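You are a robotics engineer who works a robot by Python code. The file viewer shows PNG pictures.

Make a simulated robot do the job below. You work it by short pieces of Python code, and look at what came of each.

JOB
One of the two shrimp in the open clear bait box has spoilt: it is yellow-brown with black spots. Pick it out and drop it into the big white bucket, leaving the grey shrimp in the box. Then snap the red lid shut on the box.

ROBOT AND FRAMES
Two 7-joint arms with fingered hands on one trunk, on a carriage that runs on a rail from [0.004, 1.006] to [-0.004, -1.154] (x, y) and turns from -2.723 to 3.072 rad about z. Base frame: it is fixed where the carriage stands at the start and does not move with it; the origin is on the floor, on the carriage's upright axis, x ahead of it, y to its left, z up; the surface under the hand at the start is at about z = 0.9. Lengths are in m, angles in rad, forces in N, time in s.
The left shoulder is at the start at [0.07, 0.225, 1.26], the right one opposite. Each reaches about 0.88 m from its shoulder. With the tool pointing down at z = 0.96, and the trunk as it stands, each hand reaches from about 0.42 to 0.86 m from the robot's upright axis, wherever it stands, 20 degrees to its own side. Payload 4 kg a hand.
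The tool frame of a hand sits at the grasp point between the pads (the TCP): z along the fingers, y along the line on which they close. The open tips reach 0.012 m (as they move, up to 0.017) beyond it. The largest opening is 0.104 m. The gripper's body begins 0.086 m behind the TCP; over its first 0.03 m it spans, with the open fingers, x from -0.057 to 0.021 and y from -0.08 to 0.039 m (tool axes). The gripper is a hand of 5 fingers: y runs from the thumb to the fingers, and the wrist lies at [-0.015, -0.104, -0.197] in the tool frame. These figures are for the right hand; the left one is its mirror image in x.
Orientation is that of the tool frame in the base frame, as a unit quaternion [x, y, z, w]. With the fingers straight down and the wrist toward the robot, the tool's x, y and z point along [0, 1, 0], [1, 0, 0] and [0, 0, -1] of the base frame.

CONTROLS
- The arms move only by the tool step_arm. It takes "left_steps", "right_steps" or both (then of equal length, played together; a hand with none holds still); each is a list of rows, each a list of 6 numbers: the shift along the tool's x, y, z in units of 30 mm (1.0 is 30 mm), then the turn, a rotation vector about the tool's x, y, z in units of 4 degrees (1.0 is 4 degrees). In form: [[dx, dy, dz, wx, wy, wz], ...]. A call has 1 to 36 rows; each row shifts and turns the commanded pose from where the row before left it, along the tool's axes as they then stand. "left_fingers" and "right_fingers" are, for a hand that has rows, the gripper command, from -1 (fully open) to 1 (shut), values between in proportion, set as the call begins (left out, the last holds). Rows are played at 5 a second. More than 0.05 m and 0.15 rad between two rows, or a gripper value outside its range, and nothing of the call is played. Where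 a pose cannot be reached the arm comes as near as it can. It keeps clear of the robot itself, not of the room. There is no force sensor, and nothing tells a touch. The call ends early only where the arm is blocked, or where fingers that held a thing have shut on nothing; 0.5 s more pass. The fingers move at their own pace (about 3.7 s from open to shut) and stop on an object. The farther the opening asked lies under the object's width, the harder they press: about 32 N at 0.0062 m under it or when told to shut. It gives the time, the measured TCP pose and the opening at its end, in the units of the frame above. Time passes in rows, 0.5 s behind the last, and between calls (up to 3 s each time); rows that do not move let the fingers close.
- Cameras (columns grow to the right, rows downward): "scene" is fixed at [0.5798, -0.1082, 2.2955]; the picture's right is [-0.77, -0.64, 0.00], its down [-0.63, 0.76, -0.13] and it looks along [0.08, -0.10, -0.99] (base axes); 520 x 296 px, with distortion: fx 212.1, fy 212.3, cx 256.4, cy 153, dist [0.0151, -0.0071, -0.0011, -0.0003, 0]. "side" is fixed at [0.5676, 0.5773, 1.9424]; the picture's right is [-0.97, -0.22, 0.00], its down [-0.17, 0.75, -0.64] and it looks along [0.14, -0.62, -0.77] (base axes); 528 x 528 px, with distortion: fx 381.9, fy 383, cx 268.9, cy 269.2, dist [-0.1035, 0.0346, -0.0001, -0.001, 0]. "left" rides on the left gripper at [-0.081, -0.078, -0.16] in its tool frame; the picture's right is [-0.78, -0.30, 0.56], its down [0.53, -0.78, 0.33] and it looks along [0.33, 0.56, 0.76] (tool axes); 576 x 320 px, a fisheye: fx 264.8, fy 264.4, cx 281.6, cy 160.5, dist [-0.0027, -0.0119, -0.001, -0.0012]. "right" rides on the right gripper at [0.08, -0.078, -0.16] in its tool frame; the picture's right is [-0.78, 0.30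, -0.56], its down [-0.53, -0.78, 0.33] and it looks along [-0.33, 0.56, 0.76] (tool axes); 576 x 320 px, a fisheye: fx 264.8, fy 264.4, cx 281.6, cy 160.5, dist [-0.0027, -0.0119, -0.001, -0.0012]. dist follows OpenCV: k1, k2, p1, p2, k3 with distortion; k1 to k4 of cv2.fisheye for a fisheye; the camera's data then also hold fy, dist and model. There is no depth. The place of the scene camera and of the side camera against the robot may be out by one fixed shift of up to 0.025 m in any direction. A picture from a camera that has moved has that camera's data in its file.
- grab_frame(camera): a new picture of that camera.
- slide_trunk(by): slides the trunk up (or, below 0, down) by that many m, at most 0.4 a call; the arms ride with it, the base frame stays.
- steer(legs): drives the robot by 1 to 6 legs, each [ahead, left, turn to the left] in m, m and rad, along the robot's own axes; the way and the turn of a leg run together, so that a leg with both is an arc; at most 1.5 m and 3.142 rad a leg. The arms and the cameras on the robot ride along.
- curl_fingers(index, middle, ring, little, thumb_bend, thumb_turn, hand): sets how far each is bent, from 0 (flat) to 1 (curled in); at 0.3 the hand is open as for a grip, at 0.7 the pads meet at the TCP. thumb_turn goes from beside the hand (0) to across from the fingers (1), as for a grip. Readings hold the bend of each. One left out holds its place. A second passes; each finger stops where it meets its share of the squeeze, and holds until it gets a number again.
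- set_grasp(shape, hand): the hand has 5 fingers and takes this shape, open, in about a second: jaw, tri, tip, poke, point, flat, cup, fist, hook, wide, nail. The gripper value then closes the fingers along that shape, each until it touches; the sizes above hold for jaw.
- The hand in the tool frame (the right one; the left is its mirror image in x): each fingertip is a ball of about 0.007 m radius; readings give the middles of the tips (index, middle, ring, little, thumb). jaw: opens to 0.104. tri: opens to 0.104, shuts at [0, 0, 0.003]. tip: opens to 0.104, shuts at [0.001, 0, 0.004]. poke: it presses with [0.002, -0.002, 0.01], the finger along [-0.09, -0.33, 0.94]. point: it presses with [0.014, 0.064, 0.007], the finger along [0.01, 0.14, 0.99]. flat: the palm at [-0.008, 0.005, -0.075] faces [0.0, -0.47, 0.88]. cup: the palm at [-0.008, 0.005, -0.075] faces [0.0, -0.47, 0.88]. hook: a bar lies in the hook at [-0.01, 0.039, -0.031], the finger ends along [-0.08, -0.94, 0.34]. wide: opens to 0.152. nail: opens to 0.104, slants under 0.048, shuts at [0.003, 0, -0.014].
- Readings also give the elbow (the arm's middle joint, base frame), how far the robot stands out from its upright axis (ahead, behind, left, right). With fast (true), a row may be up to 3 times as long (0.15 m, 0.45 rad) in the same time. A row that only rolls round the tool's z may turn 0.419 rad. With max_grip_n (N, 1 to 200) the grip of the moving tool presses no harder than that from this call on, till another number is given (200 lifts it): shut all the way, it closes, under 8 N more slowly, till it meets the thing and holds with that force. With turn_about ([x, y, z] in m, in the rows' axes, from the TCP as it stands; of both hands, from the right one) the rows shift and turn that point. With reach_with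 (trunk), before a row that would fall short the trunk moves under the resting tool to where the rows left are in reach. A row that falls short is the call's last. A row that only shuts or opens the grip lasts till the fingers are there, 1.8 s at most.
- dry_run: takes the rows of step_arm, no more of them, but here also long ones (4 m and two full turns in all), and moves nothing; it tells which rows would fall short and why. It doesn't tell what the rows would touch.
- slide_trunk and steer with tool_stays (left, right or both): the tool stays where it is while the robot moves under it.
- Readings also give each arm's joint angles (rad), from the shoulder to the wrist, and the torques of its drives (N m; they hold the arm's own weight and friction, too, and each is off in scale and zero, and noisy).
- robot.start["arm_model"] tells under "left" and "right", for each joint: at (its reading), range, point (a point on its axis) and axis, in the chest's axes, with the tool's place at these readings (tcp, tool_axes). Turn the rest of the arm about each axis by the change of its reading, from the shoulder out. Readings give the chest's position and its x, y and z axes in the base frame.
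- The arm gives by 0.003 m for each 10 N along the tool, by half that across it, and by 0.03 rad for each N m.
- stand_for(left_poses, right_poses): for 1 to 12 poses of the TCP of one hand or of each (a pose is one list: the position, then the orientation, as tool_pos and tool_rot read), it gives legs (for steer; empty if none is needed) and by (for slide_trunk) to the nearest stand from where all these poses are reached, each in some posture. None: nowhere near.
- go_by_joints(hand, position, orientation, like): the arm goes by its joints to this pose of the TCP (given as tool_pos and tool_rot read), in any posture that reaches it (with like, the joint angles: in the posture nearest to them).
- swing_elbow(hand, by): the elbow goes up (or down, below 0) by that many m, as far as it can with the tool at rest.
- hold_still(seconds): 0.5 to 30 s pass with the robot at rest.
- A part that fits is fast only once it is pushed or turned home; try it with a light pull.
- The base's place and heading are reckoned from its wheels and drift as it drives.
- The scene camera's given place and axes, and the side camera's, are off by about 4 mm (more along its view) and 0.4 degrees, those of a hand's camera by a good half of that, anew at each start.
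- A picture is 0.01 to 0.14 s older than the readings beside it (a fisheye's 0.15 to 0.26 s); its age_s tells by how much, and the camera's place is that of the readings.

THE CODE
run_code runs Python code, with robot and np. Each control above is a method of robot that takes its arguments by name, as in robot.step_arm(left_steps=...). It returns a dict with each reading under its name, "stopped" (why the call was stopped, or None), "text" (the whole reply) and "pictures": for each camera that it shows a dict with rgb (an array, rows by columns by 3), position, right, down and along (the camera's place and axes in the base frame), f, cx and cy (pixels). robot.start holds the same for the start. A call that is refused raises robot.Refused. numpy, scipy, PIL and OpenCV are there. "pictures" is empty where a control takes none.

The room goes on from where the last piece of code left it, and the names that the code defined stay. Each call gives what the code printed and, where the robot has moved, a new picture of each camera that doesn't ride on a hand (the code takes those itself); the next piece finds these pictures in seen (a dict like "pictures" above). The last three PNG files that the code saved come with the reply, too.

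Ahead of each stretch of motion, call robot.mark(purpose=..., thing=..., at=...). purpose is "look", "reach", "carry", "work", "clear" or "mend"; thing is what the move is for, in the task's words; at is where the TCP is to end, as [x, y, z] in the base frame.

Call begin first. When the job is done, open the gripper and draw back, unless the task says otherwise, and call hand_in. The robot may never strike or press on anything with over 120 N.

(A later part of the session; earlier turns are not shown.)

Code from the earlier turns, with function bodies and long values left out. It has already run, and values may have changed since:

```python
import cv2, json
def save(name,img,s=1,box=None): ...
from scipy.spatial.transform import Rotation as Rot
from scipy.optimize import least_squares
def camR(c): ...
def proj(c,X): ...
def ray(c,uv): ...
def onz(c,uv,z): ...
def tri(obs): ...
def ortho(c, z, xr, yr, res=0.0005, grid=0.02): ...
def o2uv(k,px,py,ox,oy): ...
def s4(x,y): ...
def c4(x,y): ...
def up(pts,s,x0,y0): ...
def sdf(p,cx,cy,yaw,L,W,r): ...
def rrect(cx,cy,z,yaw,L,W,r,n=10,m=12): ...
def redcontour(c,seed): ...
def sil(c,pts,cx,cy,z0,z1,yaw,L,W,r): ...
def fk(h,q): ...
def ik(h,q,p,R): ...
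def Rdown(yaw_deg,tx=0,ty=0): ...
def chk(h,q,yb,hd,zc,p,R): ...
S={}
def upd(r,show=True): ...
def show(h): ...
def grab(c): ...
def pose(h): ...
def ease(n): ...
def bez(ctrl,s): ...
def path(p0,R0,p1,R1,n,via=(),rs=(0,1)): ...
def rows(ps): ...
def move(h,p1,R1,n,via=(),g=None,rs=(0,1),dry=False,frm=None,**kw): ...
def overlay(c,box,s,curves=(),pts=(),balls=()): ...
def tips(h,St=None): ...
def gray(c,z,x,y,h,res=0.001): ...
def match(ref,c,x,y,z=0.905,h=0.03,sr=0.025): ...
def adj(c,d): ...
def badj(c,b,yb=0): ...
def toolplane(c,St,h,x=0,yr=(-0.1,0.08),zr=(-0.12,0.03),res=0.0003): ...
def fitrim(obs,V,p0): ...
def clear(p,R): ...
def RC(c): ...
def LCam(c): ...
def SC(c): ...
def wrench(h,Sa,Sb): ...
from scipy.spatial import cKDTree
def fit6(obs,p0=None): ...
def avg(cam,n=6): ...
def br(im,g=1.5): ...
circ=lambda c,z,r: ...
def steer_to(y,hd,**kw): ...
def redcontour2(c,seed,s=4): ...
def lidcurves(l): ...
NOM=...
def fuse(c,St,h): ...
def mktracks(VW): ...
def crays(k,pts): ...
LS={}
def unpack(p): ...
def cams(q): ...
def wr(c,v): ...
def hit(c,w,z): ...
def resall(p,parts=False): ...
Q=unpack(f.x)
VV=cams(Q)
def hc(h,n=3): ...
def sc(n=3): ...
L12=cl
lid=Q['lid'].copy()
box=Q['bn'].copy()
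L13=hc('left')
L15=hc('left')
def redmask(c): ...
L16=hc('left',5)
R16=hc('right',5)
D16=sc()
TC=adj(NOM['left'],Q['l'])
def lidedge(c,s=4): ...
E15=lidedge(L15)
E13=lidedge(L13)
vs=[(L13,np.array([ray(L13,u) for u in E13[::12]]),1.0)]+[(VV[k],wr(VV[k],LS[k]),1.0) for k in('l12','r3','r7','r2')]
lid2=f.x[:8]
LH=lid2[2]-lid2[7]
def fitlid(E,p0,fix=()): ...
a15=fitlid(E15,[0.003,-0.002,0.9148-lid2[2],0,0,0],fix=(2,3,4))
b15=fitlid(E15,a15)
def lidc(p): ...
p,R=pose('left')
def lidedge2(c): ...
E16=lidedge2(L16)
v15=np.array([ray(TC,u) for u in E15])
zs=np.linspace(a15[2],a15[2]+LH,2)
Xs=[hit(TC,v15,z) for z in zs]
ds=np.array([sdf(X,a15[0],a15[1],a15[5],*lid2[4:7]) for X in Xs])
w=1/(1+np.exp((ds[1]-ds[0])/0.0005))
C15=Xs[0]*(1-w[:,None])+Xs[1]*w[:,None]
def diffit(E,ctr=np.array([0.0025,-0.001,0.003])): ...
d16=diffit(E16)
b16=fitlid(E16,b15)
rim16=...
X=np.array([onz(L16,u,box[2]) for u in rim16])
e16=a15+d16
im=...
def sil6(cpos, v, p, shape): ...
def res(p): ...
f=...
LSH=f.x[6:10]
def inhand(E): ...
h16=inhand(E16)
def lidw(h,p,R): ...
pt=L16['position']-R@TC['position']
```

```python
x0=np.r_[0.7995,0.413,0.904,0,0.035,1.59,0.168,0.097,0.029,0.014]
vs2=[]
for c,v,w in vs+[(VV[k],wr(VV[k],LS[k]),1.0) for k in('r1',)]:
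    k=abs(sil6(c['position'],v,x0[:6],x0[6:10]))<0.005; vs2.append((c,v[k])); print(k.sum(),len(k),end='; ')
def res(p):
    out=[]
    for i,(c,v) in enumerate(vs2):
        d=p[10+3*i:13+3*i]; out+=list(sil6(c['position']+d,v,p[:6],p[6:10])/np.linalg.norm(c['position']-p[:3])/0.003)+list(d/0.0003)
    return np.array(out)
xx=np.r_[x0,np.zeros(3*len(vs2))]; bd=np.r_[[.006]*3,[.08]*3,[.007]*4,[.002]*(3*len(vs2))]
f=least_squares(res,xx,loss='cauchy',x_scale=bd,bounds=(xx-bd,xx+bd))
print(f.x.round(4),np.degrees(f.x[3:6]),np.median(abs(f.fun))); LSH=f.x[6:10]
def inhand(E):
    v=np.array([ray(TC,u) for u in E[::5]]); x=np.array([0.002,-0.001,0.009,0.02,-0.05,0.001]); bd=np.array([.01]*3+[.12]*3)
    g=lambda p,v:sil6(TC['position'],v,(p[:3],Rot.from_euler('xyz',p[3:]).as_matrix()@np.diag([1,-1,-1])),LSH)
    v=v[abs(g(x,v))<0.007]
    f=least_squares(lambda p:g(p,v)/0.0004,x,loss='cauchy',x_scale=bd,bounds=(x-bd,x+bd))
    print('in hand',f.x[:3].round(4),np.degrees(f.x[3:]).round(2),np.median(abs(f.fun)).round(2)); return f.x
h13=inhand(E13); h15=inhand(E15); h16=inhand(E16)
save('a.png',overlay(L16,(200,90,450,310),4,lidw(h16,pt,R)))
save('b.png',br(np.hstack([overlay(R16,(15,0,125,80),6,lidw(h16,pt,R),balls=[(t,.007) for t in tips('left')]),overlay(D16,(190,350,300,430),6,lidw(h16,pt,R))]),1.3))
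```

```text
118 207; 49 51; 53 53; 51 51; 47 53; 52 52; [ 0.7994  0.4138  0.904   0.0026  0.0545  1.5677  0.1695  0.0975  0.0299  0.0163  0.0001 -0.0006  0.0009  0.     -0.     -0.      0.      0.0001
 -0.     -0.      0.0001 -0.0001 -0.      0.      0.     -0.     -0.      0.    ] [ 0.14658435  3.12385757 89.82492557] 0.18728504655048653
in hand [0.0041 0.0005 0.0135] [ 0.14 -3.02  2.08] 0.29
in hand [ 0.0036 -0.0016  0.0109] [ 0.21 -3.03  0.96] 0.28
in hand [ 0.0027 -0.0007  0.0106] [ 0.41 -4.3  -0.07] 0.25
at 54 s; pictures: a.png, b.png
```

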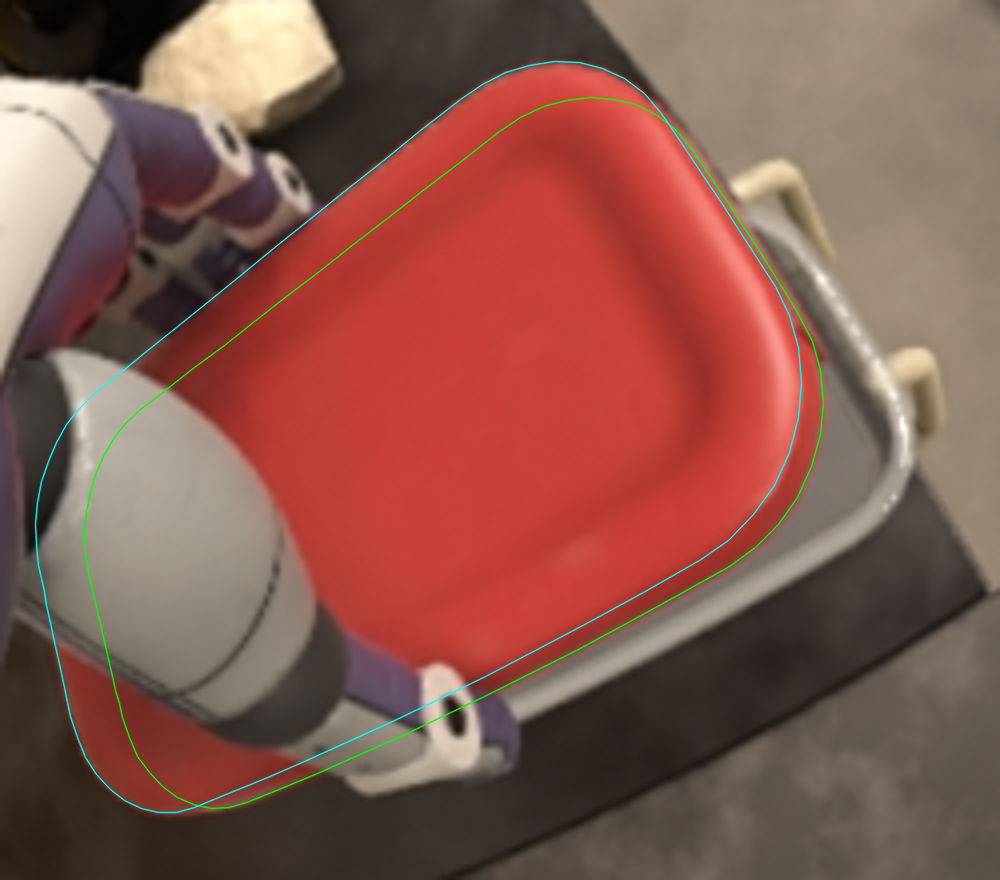

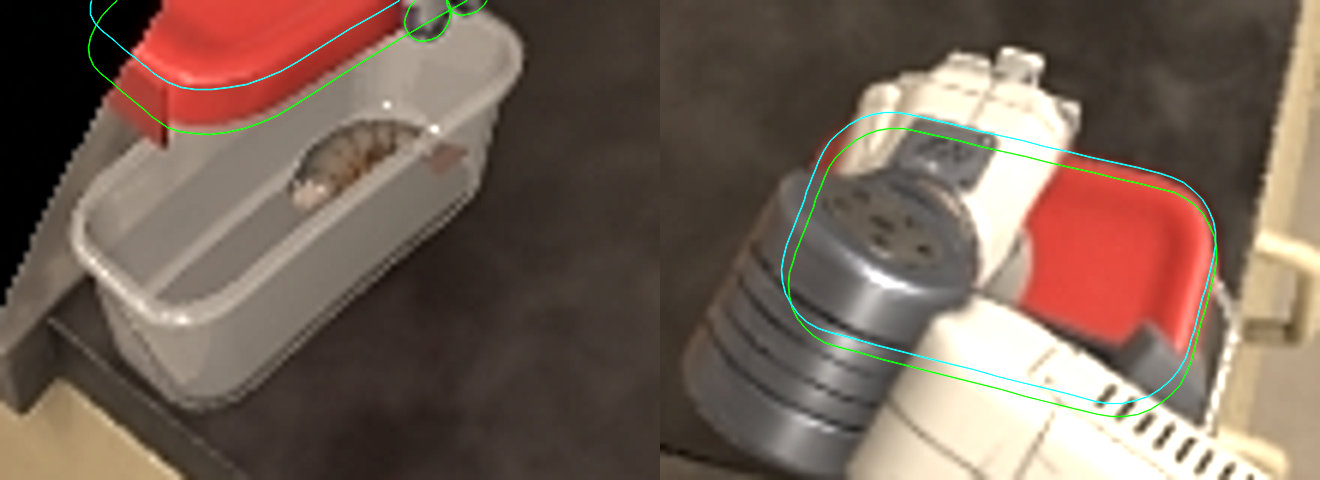

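```python
from scipy.ndimage import map_coordinates, gaussian_filter1d
def rimedges(c,b,z,sel=None):
    C=rrect(b[0],b[1],z,b[3],b[4]+0.005,b[5]+0.005,b[6]+0.0025,n=8,m=20); t=np.roll(C,-1,0)-np.roll(C,1,0); n=np.c_[t[:,1],-t[:,0],0*t[:,0]]; n/=np.linalg.norm(n,axis=1)[:,None]
    g=c['rgb'].astype(float)[...,2]; red=redmask(c); s=np.arange(-0.005,0.005,0.0001); out=[]
    for X,nn in zip(C,n):
        if sel and not sel(X): continue
        uv=proj(c,X+s[:,None]*nn)
        if uv[:,1].max()>g.shape[0]-2 or uv[:,1].min()<1 or uv[:,0].max()>g.shape[1]-2: continue
        pr=map_coordinates(g,[uv[:,1],uv[:,0]],order=3)
        if pr.min()<8: continue
        d=gaussian_filter1d(pr,4,order=1); i=np.argmin(d)
        if d[i]<-1.0 and 3<i<len(s)-4: out.append(X+s[i]*nn)
    return np.array(out)
for z in (0.956,0.958,0.960):
    A=rimedges(L12,box,z)
    f=least_squares(lambda p:sdf(A,*p)/0.0004,[box[0],box[1],box[3],0.1635,0.091,0.026],loss='cauchy',x_scale=0.001); bo=f.x; print(z,'l12',len(A),bo.round(4),np.median(abs(f.fun)).round(2))
    for nm,c,sel in [('side',VV['side'],lambda X:X[1]<0.28),('l11',VV['l11'],None),('r16',R16,lambda X:X[1]>0.24),('l16',L16,lambda X:X[0]<0.70 and X[1]>0.225)]:
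        B_=rimedges(c,box,z,sel)
        f=least_squares(lambda p:sdf(B_,*p,*bo[3:])/0.0004,bo[:3],loss='cauchy',x_scale=0.001); print('  ',nm,len(B_),f.x.round(4),np.median(abs(f.fun)).round(2))
im=ortho(L16,0.958,(0.60,0.74),(0.2,0.32),0.0002,0.01)
for X in B_: cv2.circle(im,(int(round((0.32-X[1])/0.0002)),int(round((0.74-X[0])/0.0002))),2,(0,255,0),-1)
save('a.png',im)
save('b.png',overlay(L12,(425,120,575,320),5,pts=list(A)))
```

```text
0.956 l12 81 [ 0.6982  0.2536 -0.0383  0.1614  0.0918  0.0265] 0.19
   side 72 [ 0.699   0.2532 -0.0399] 0.87
   l11 104 [ 0.6994  0.2546 -0.0413] 0.73
   r16 33 [ 0.6982  0.2559 -0.0736] 0.77
   l16 38 [ 0.6988  0.252  -0.0406] 0.33
0.958 l12 81 [ 0.6982  0.2542 -0.0385  0.1602  0.091   0.0262] 0.24
   side 72 [ 0.6993  0.2536 -0.0385] 0.98
   l11 104 [ 0.6991  0.2544 -0.0414] 0.76
   r16 31 [ 0.6966  0.2547 -0.0725] 0.78
   l16 38 [ 0.6983  0.2527 -0.0403] 0.45
0.96 l12 80 [ 0.6983  0.2547 -0.0385  0.1588  0.0903  0.0261] 0.2
   side 72 [ 0.6997  0.2539 -0.0383] 1.17
   l11 104 [ 0.6987  0.2541 -0.0417] 0.91
   r16 29 [ 0.695   0.2529 -0.0738] 0.75
   l16 38 [ 0.6977  0.2533 -0.0439] 0.55
at 54 s; pictures: a.png, b.png
```

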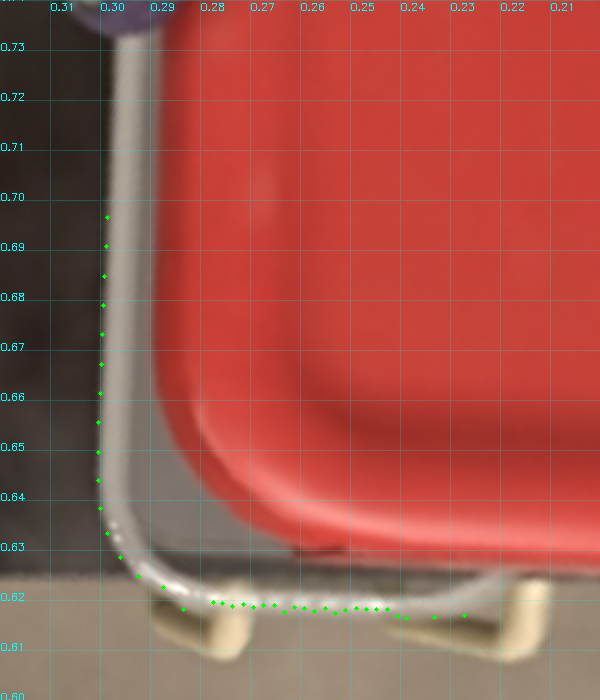

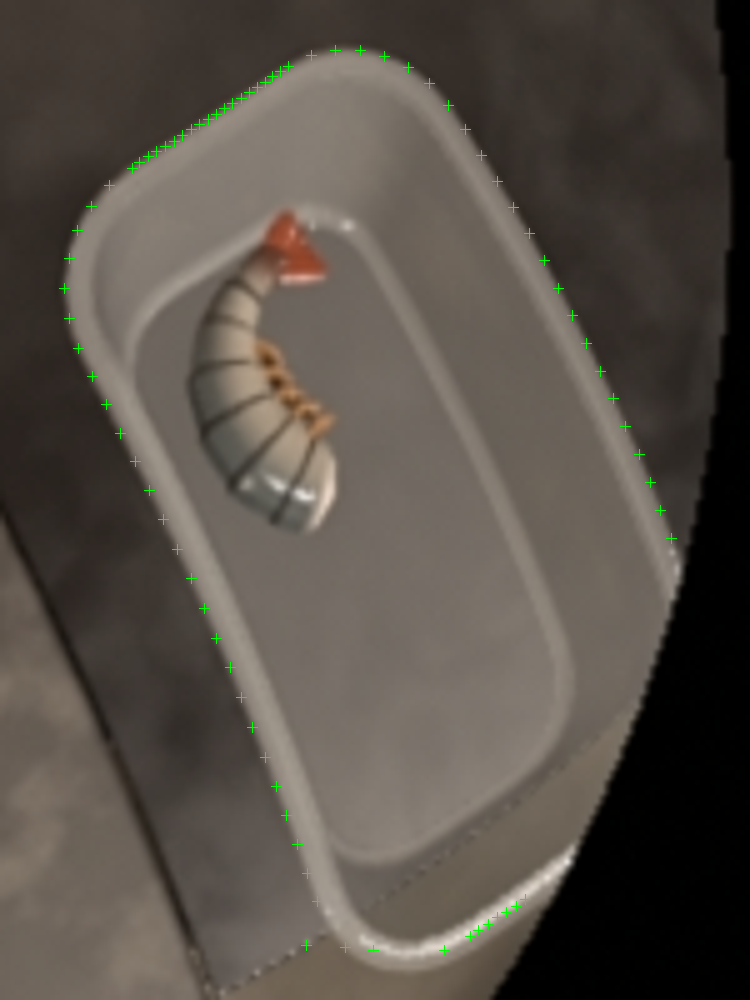

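```python
box=np.array([0.6985,0.2526,0.9572,-0.040,0.1585,0.0862,0.0235])
def toolfor(h,z):
    Rh=Rot.from_euler('xyz',h[3:]).as_matrix()@np.diag([1,-1,-1])
    Rt=Rot.from_euler('z',box[3]).as_matrix()@Rh.T
    return np.array([box[0],box[1],z])-Rt@h[:3],Rt
p3,R3=toolfor(h16,0.968); print(p3)
r=move('left',p3,R3,7,via=[p3+[0,0,0.025]],frm=(pt,R))
show('left')
```

```text
[0.69500175 0.25214893 0.97837901]
stopped None t 55.3 base [-0.0002, 0.0759, -0.302] chest [0.0004, 0.0778, 1.2601]
err [-0.0005 -0.0006 -0.0015] [-0.18  0.51 -0.19] w 0.0937
left tool_pos [0.6945, 0.2515, 0.9769]
left tool_rot [0.999, -0.022, 0.033, 0.006]
left width 0.0937
left bend [0.35, 0.35, 0.36, 0.31, 0.38, 0.97]
left fingertips [[-0.0058, 0.0538, 0.003], [0.0109, 0.0527, 0.0042], [0.0285, 0.0523, -0.0001], [0.0432, 0.0558, -0.0186], [-0.0021, -0.0569, 0.0017]]
left joint angles [1.1, 0.941, -1.016, 1.121, 1.861, -1.326, -1.304]
left joint torques [14.46, 3.42, 7.28, 1.75, 0.85, 0.27, -0.01]
left elbow [0.3995, 0.4663, 1.1722]
at 55 s; pictures: scene, side
```

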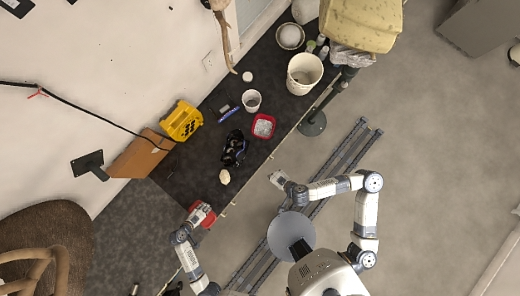

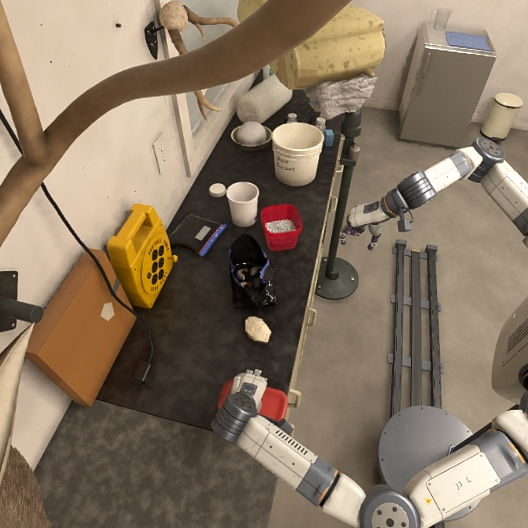

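```python
def look(tag):
    Lc=hc('left',4); Rc_=hc('right',4); Dc=sc(); p,R=pose('left'); pt=Lc['position']-R@TC['position']
    h=inhand(lidedge2(Lc)); Rw=R@Rot.from_euler('xyz',h[3:]).as_matrix()@np.diag([1,-1,-1])
    print('tcp',pt.round(4),'lid',(pt+R@h[:3]).round(4),Rot.from_matrix(Rw).as_euler('xyz',degrees=True).round(2))
    OBS[tag]=dict(L=Lc,R=Rc_,D=Dc,S=dict(S),h=h,pt=pt)
    save('a.png',overlay(Lc,(200,90,450,310),4,lidw(h,pt,R)[:1]+[rrect(*box)]))
    save('b.png',br(np.hstack([overlay(Rc_,(15,0,115,80),7,lidw(h,pt,R)[:1]+[rrect(*box)]),overlay(Rc_,(15,0,115,80),7)]),1.4))
    save('c.png',br(np.hstack([overlay(Dc,(200,360,300,440),7),overlay(avg('scene'),(180,190,230,230),14)]),1.3))
OBS={}
look(17)
```

```text
in hand [ 0.0027 -0.0009  0.0103] [ 0.39 -4.69  0.22] 0.35
tcp [0.6945 0.252  0.9773] lid [0.698  0.2526 0.9673] [-0.2   0.89 -2.77]
at 55 s; pictures: a.png, b.png, c.png
```

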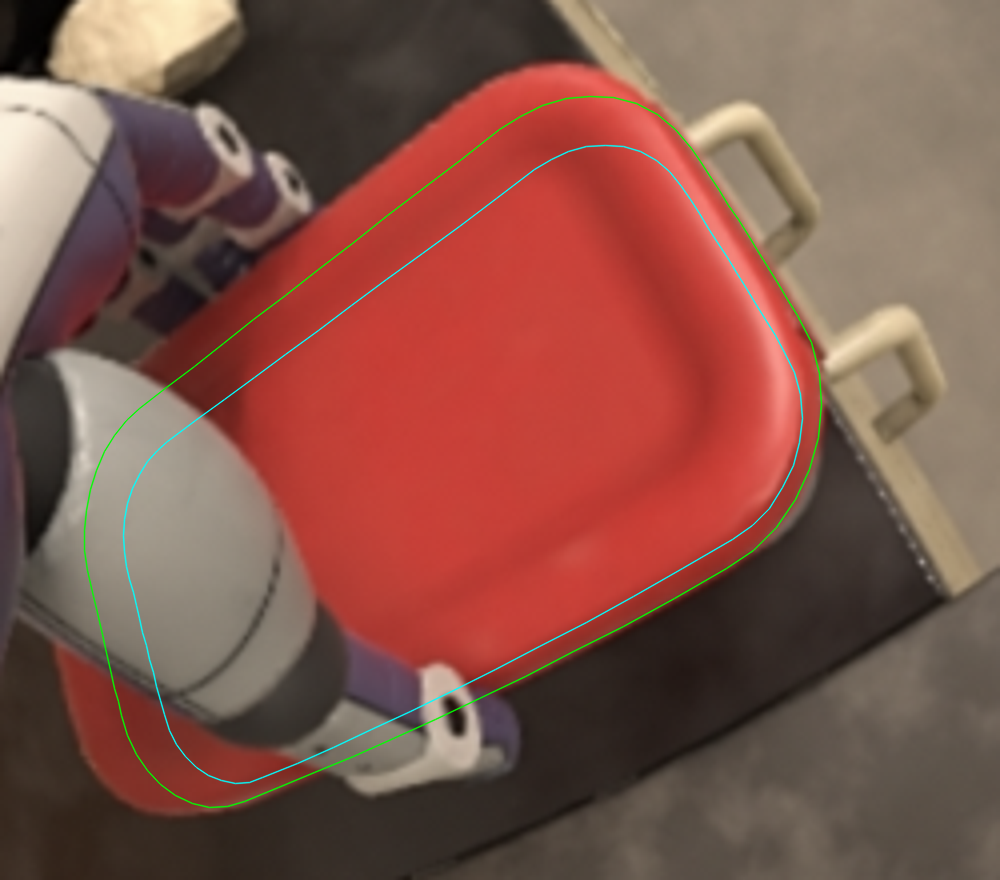

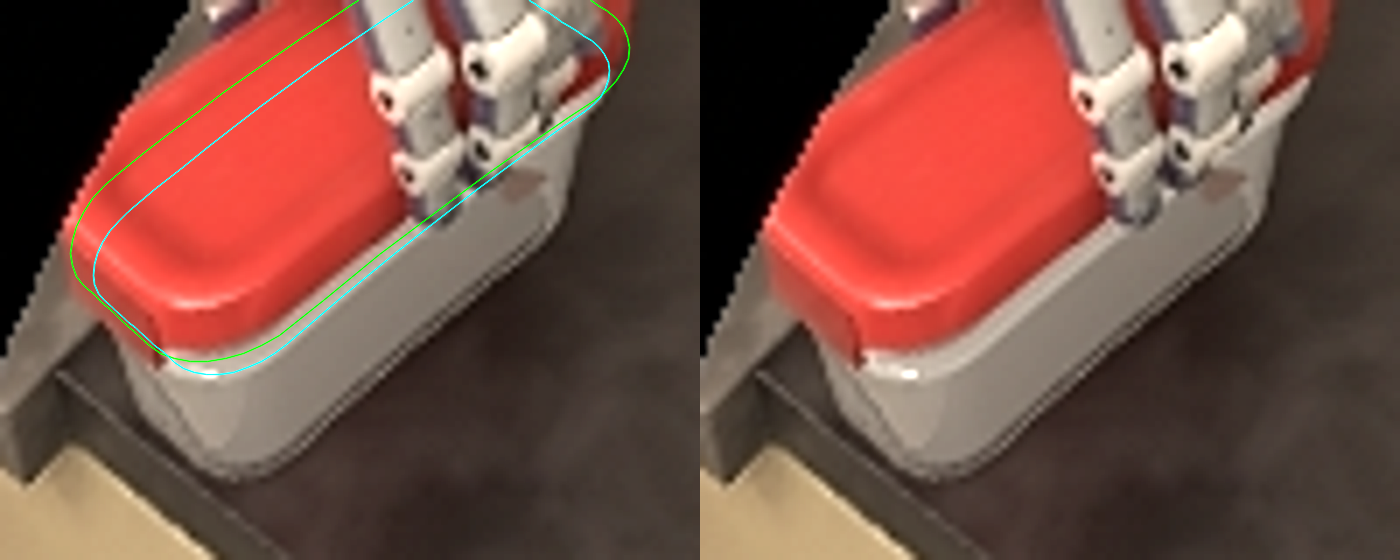

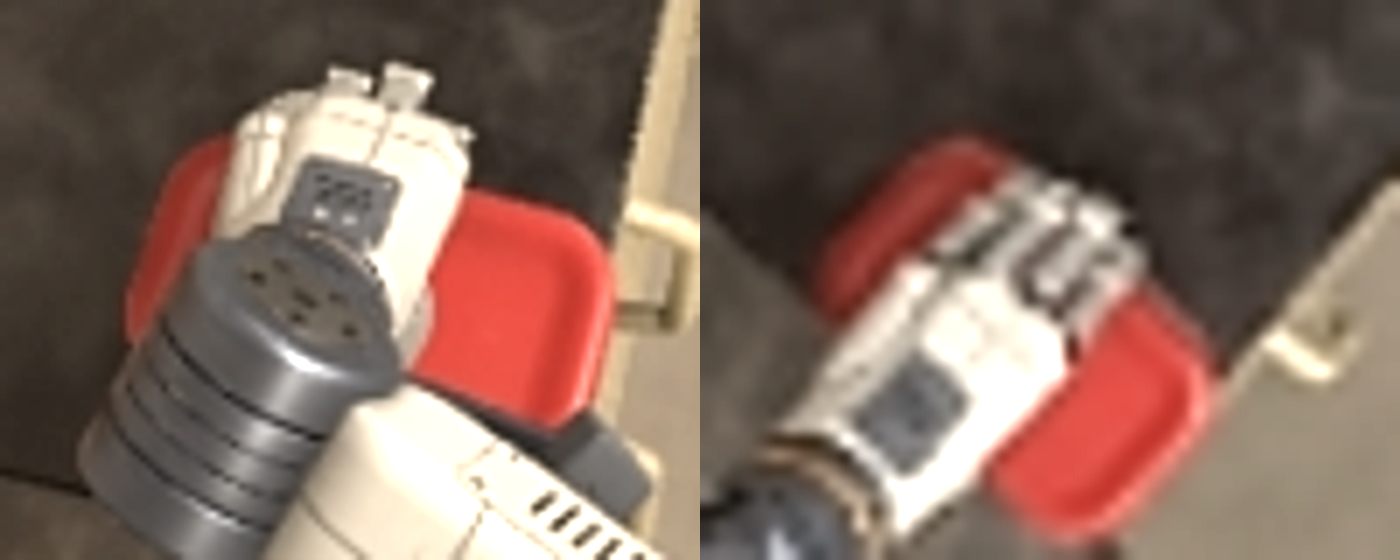

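```python
h=(OBS[17]['h']*2+h16)/3
p4,R4=toolfor(h,0.948); print(p4)
r=move('left',p4,R4,6,frm=((OBS[17]['pt']*2+p3)/3,pose('left')[1]),rs=(0,0.5))
show('left'); print(wrench('left',OBS[17]['S'],S))
look(18)
```

```text
[0.69493775 0.25195125 0.95812986]
stopped None t 56.8 base [-0.0002, 0.0759, -0.302] chest [0.0003, 0.078, 1.2594]
err [0.001  0.001  0.0027] [ 0.24 -0.49  0.21] w 0.0938
left tool_pos [0.6959, 0.253, 0.9608]
left tool_rot [0.999, -0.017, 0.044, 0.002]
left width 0.0938
left bend [0.35, 0.34, 0.36, 0.31, 0.38, 0.97]
left fingertips [[-0.0058, 0.0538, 0.003], [0.0109, 0.0527, 0.0042], [0.0285, 0.0523, -0.0001], [0.0432, 0.0558, -0.0186], [-0.0021, -0.0569, 0.0017]]
left joint angles [1.063, 0.942, -1.012, 1.131, 1.847, -1.276, -1.316]
left joint torques [12.35, 3.11, 6.0, 1.65, 0.66, 0.09, 0.03]
left elbow [0.3983, 0.4671, 1.1655]
(array([2.2, 0.2, 3.4]), array([ 0.08,  0.32, -0.21]))
in hand [ 0.0026 -0.0008  0.0092] [ 0.12 -4.99 -0.1 ] 0.29
tcp [0.6957 0.2525 0.9605] lid [0.6992 0.2532 0.9516] [-0.04 -0.05 -1.86]
at 57 s; pictures: scene, side, a.png, b.png, c.png
```

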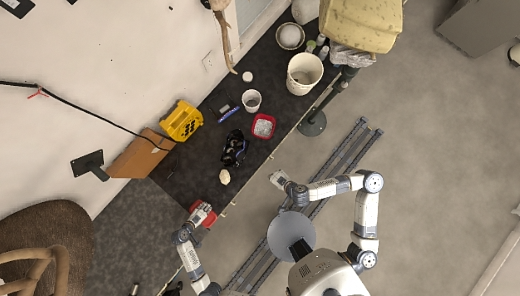

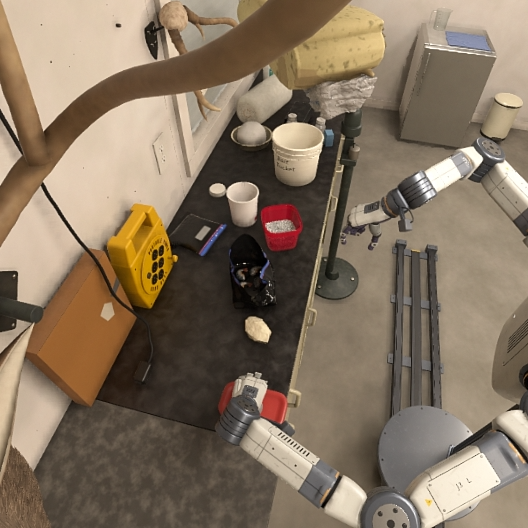

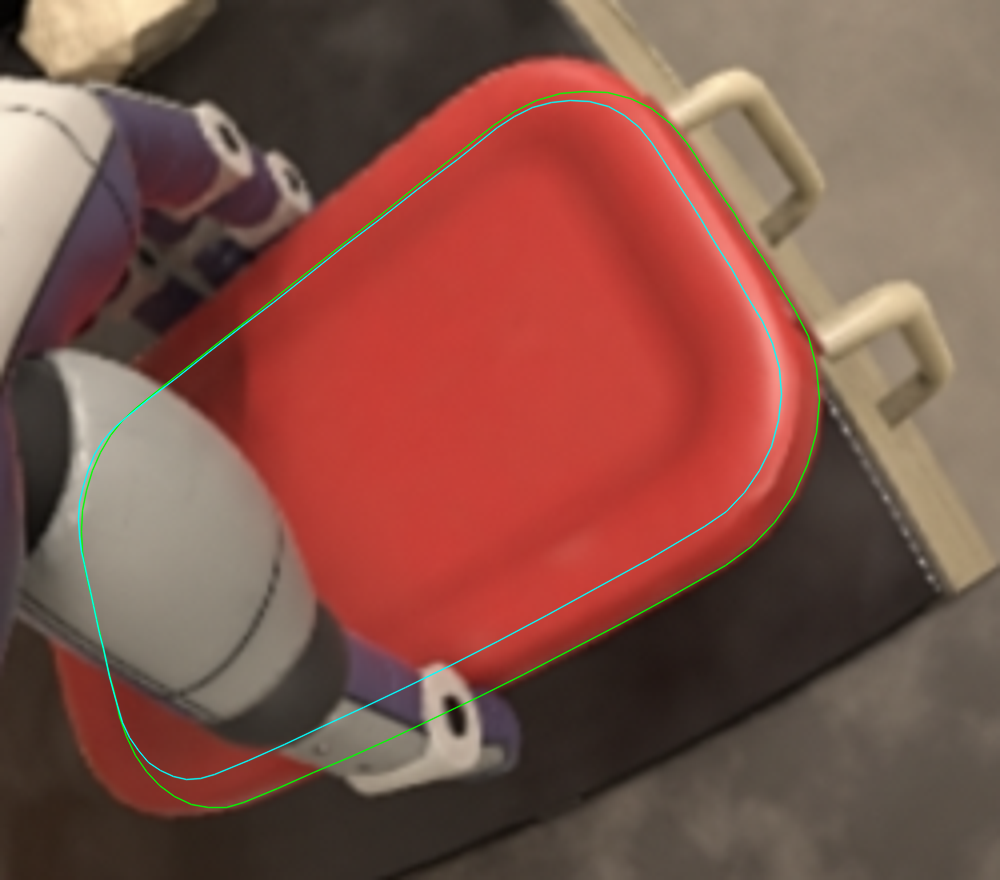

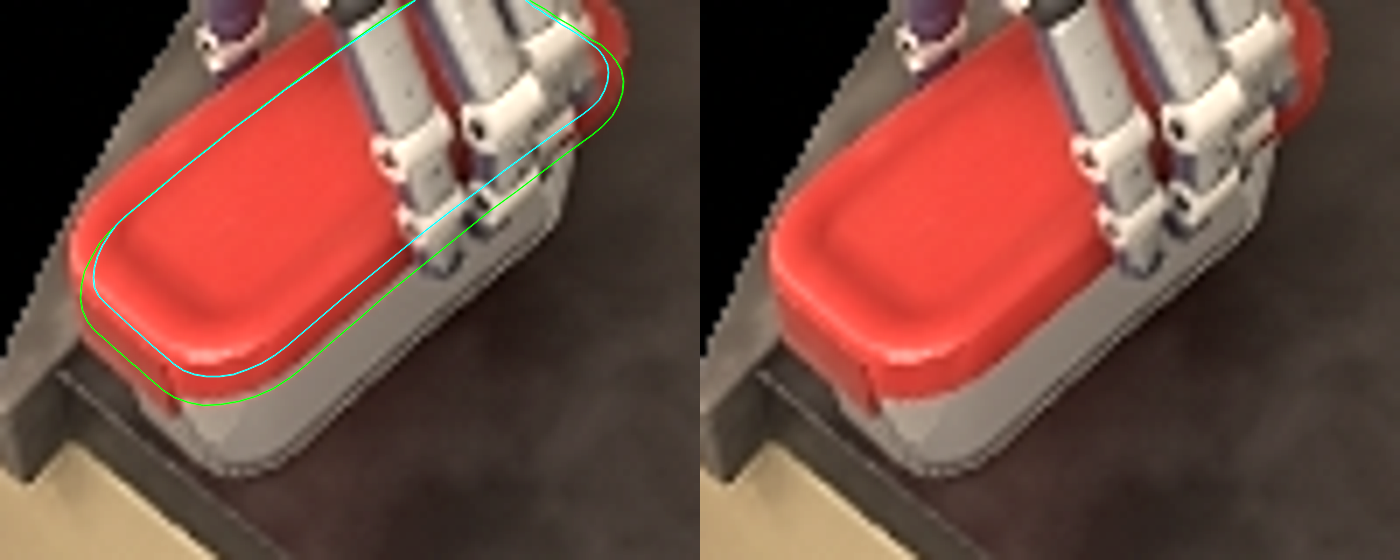

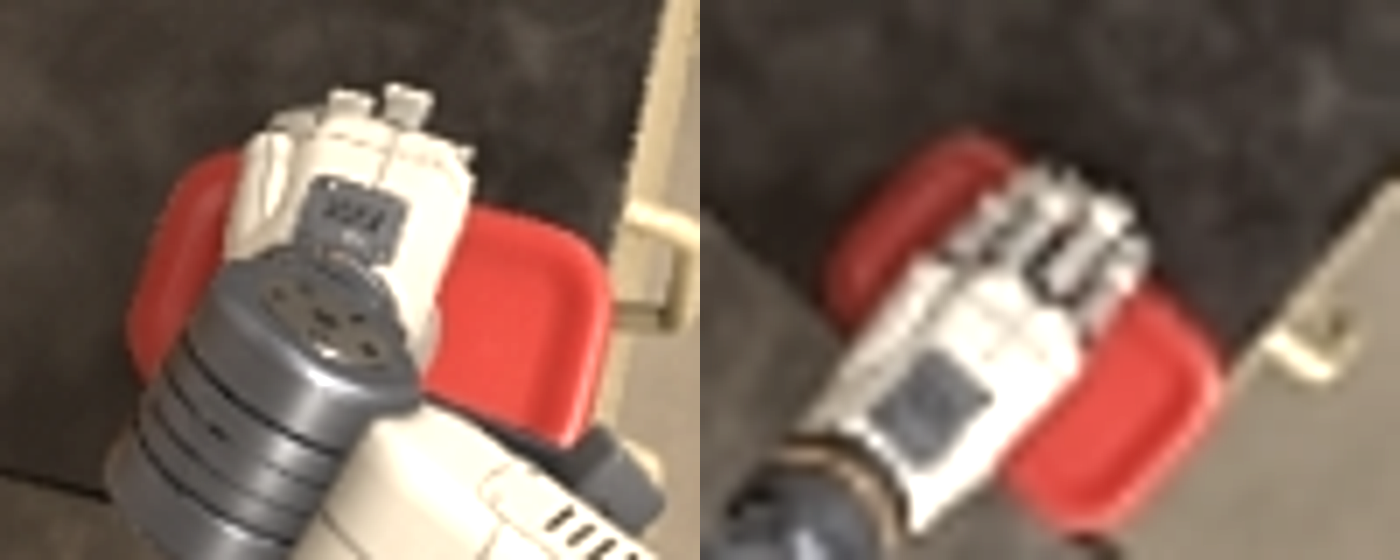

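```python
p5=np.array([0.6965,0.2535,0.992]); R5=Rdown(-92)
robot.mark(purpose='clear',thing='red lid',at=p5.tolist())
r=upd(robot.set_grasp(shape='jaw',hand='left')); show('left')
look(19)
Sfree=dict(S)
if S['left_width']>0.1:
    pcur=(OBS[19]['pt']+p4)/2
    r=move('left',p5,R5,4,frm=(pcur,pose('left')[1]))
    show('left')
```

```text
stopped None t 57.7 base [-0.0002, 0.0759, -0.302] chest [0.0011, 0.0772, 1.2606]
left tool_pos [0.6957, 0.2532, 0.9584]
left tool_rot [0.999, -0.016, 0.042, 0.002]
left width 0.0949
left bend [0.31, 0.3, 0.32, 0.32, 0.34, 0.97]
left fingertips [[-0.0063, 0.0592, 0.0019], [0.0122, 0.0592, 0.0037], [0.0278, 0.0568, -0.0002], [0.043, 0.0563, -0.0182], [0.0001, -0.0596, 0.0011]]
left joint angles [1.061, 0.942, -1.012, 1.129, 1.848, -1.276, -1.318]
left joint torques [13.47, 3.46, 6.97, 1.77, 0.86, 0.21, -0.05]
left elbow [0.3976, 0.4687, 1.1646]
in hand [ 0.0031 -0.0027  0.0069] [ 0.61 -5.16  0.47] 0.29
tcp [0.6952 0.2534 0.959 ] lid [0.6989 0.2559 0.9524] [ 0.5   0.34 -2.31]
at 74 s; pictures: scene, side, a.png, b.png, c.png
```

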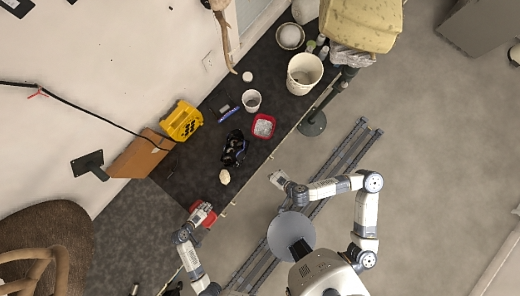

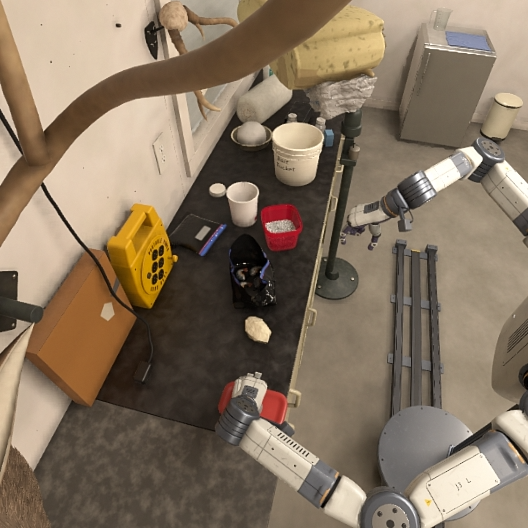

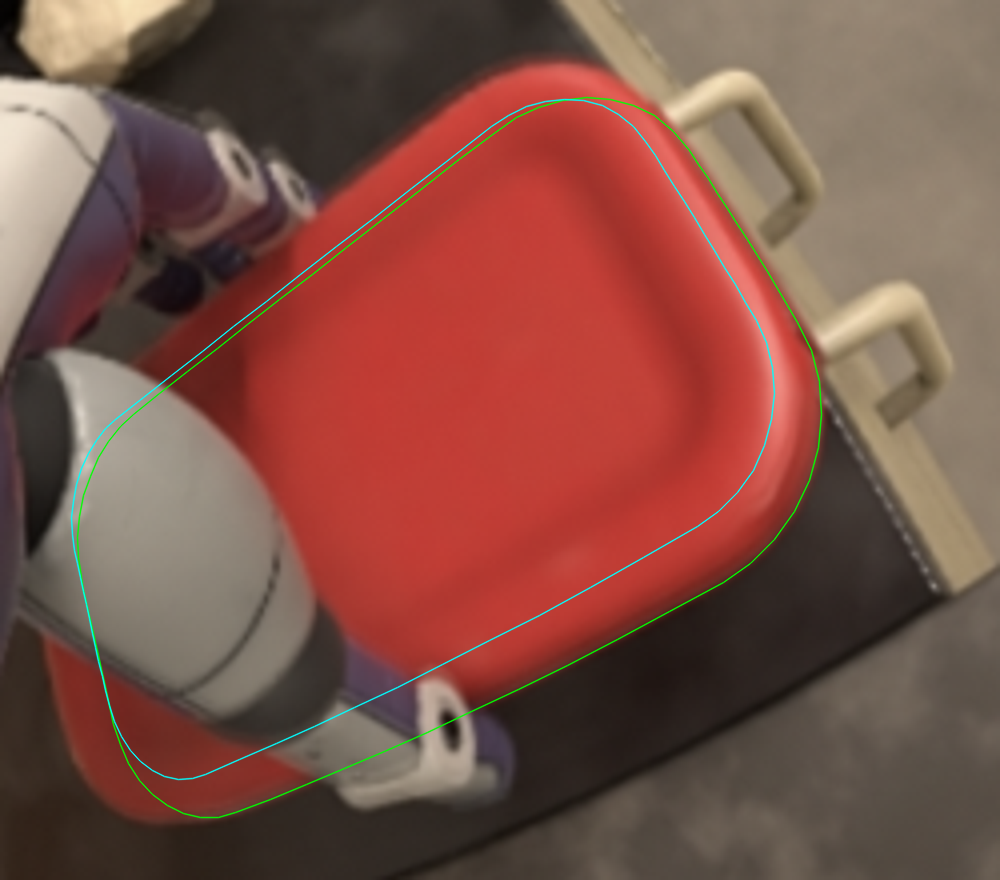

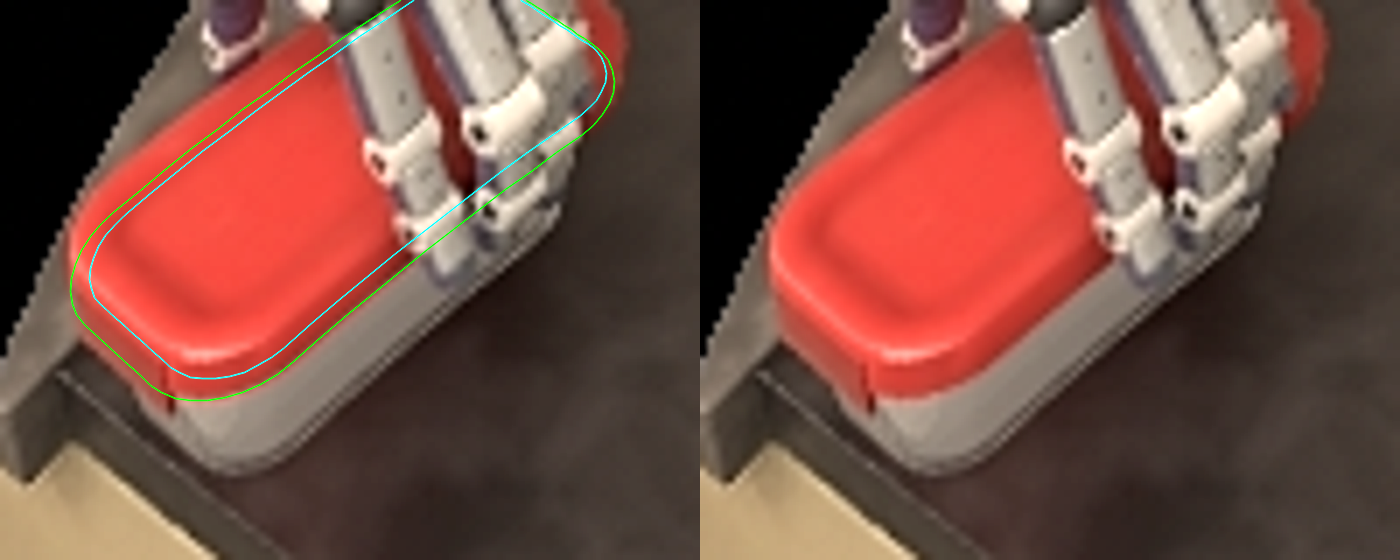

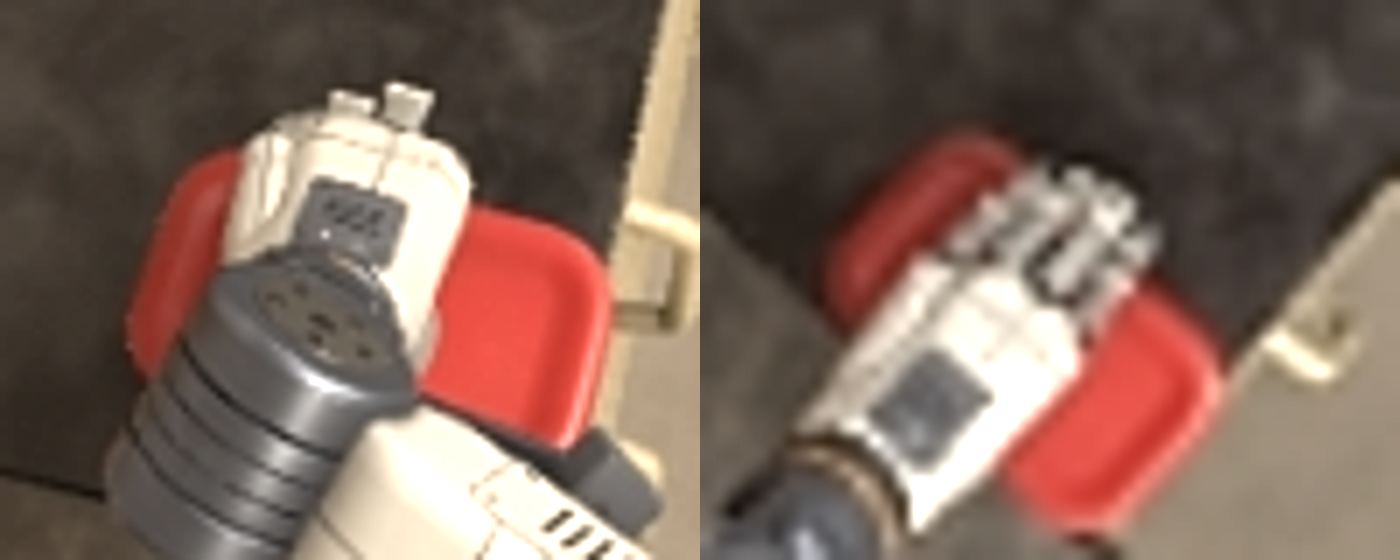

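```python
r=robot.grab_frame(camera='left'); print(r['text']); print(r.keys())
c=r['pictures']['left']
save('a.png',overlay(c,(200,90,450,310),4)); h=inhand(lidedge2(c))
```

```text
taken
dict_keys(['stopped', 'text', 'taken', 'pictures'])
in hand [ 0.0029 -0.0008  0.0078] [ 0.46 -5.07  0.35] 0.28
at 76 s; pictures: a.png
```

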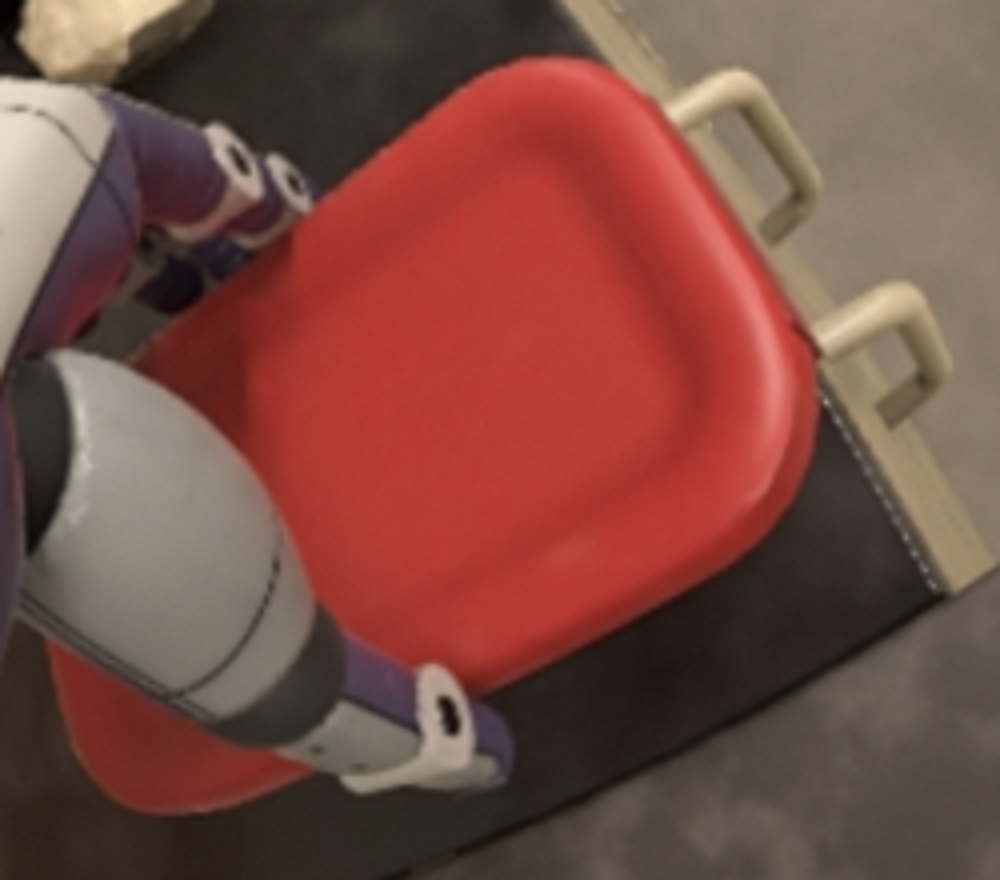

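```python
r=upd(robot.step_arm(left_steps=[[0]*6],left_fingers=-1)); show('left')
c=grab('left'); h=inhand(lidedge2(c)); save('a.png',overlay(c,(200,90,450,310),4))
ft=np.array(S['left_fingertips'])
ok=(ft[:3,1].min()-h[1]>0.057) and (h[1]-ft[4,1]>0.056) and S['left_width']>0.1
print(ok)
if ok:
    pcur=(np.array(S['left_tool_pos'])+p4)/2
    r=move('left',p5,R5,4,frm=(pcur,pose('left')[1]))
    show('left'); Sfree=dict(S)
    save('b.png',overlay(grab('left'),(200,90,450,310),4))
    save('c.png',br(overlay(grab('right'),(15,0,115,80),7),1.4))
```

```text
stopped None t 78.4 base [-0.0002, 0.0759, -0.302] chest [0.0008, 0.0769, 1.2607]
left tool_pos [0.6955, 0.2528, 0.9588]
left tool_rot [0.999, -0.016, 0.042, 0.003]
left width 0.0961
left bend [0.28, 0.3, 0.3, 0.31, 0.36, 0.97]
left fingertips [[-0.0052, 0.0604, 0.0024], [0.0122, 0.0592, 0.0037], [0.0279, 0.0596, 0.001], [0.043, 0.0563, -0.0182], [-0.0001, -0.0589, 0.0019]]
left joint angles [1.061, 0.942, -1.012, 1.127, 1.848, -1.278, -1.318]
left joint torques [13.42, 4.0, 6.57, 1.84, 0.64, 0.15, 0.0]
left elbow [0.3997, 0.4665, 1.1658]
in hand [ 0.003  -0.0008  0.0079] [ 0.42 -5.02  0.32] 0.3
False
at 80 s; pictures: scene, side, a.png
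```

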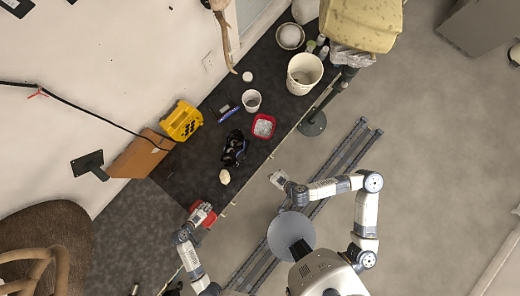

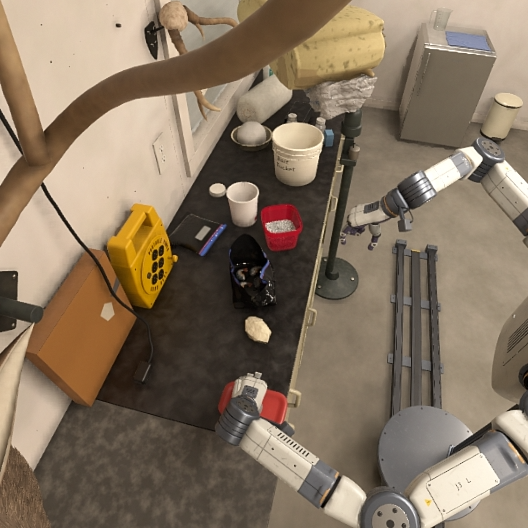

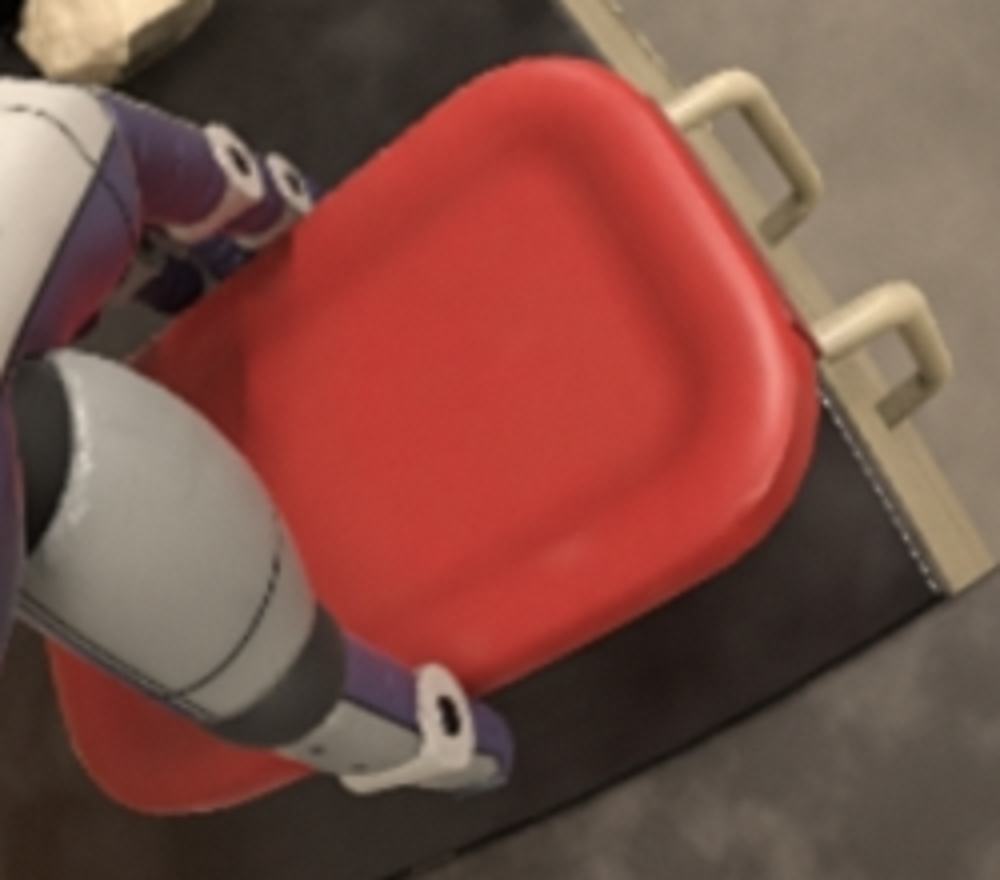

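```python
r=upd(robot.curl_fingers(index=0.22,middle=0.22,ring=0.22,thumb_bend=0.2,hand='left')); show('left')
c=grab('left'); h=inhand(lidedge2(c)); save('a.png',overlay(c,(200,90,450,320),4))
```

```text
stopped None t 82.9 base [-0.0002, 0.0759, -0.302] chest [0.0011, 0.077, 1.2607]
left tool_pos [0.6961, 0.2536, 0.9596]
left tool_rot [0.999, -0.016, 0.042, 0.002]
left width 0.1231
left bend [0.22, 0.22, 0.22, 0.31, 0.23, 0.95]
left fingertips [[-0.007, 0.0693, -0.0024], [0.0111, 0.072, 0.0024], [0.0275, 0.071, -0.0033], [0.043, 0.0563, -0.0182], [-0.003, -0.0685, -0.0019]]
left joint angles [1.061, 0.942, -1.012, 1.127, 1.848, -1.278, -1.318]
left joint torques [14.5, 4.07, 7.2, 2.03, 0.82, 0.21, 0.05]
left elbow [0.3997, 0.4665, 1.1658]
in hand [ 0.0029 -0.0008  0.0068] [ 0.55 -5.19  0.27] 0.31
at 83 s; pictures: scene, side, a.png
```

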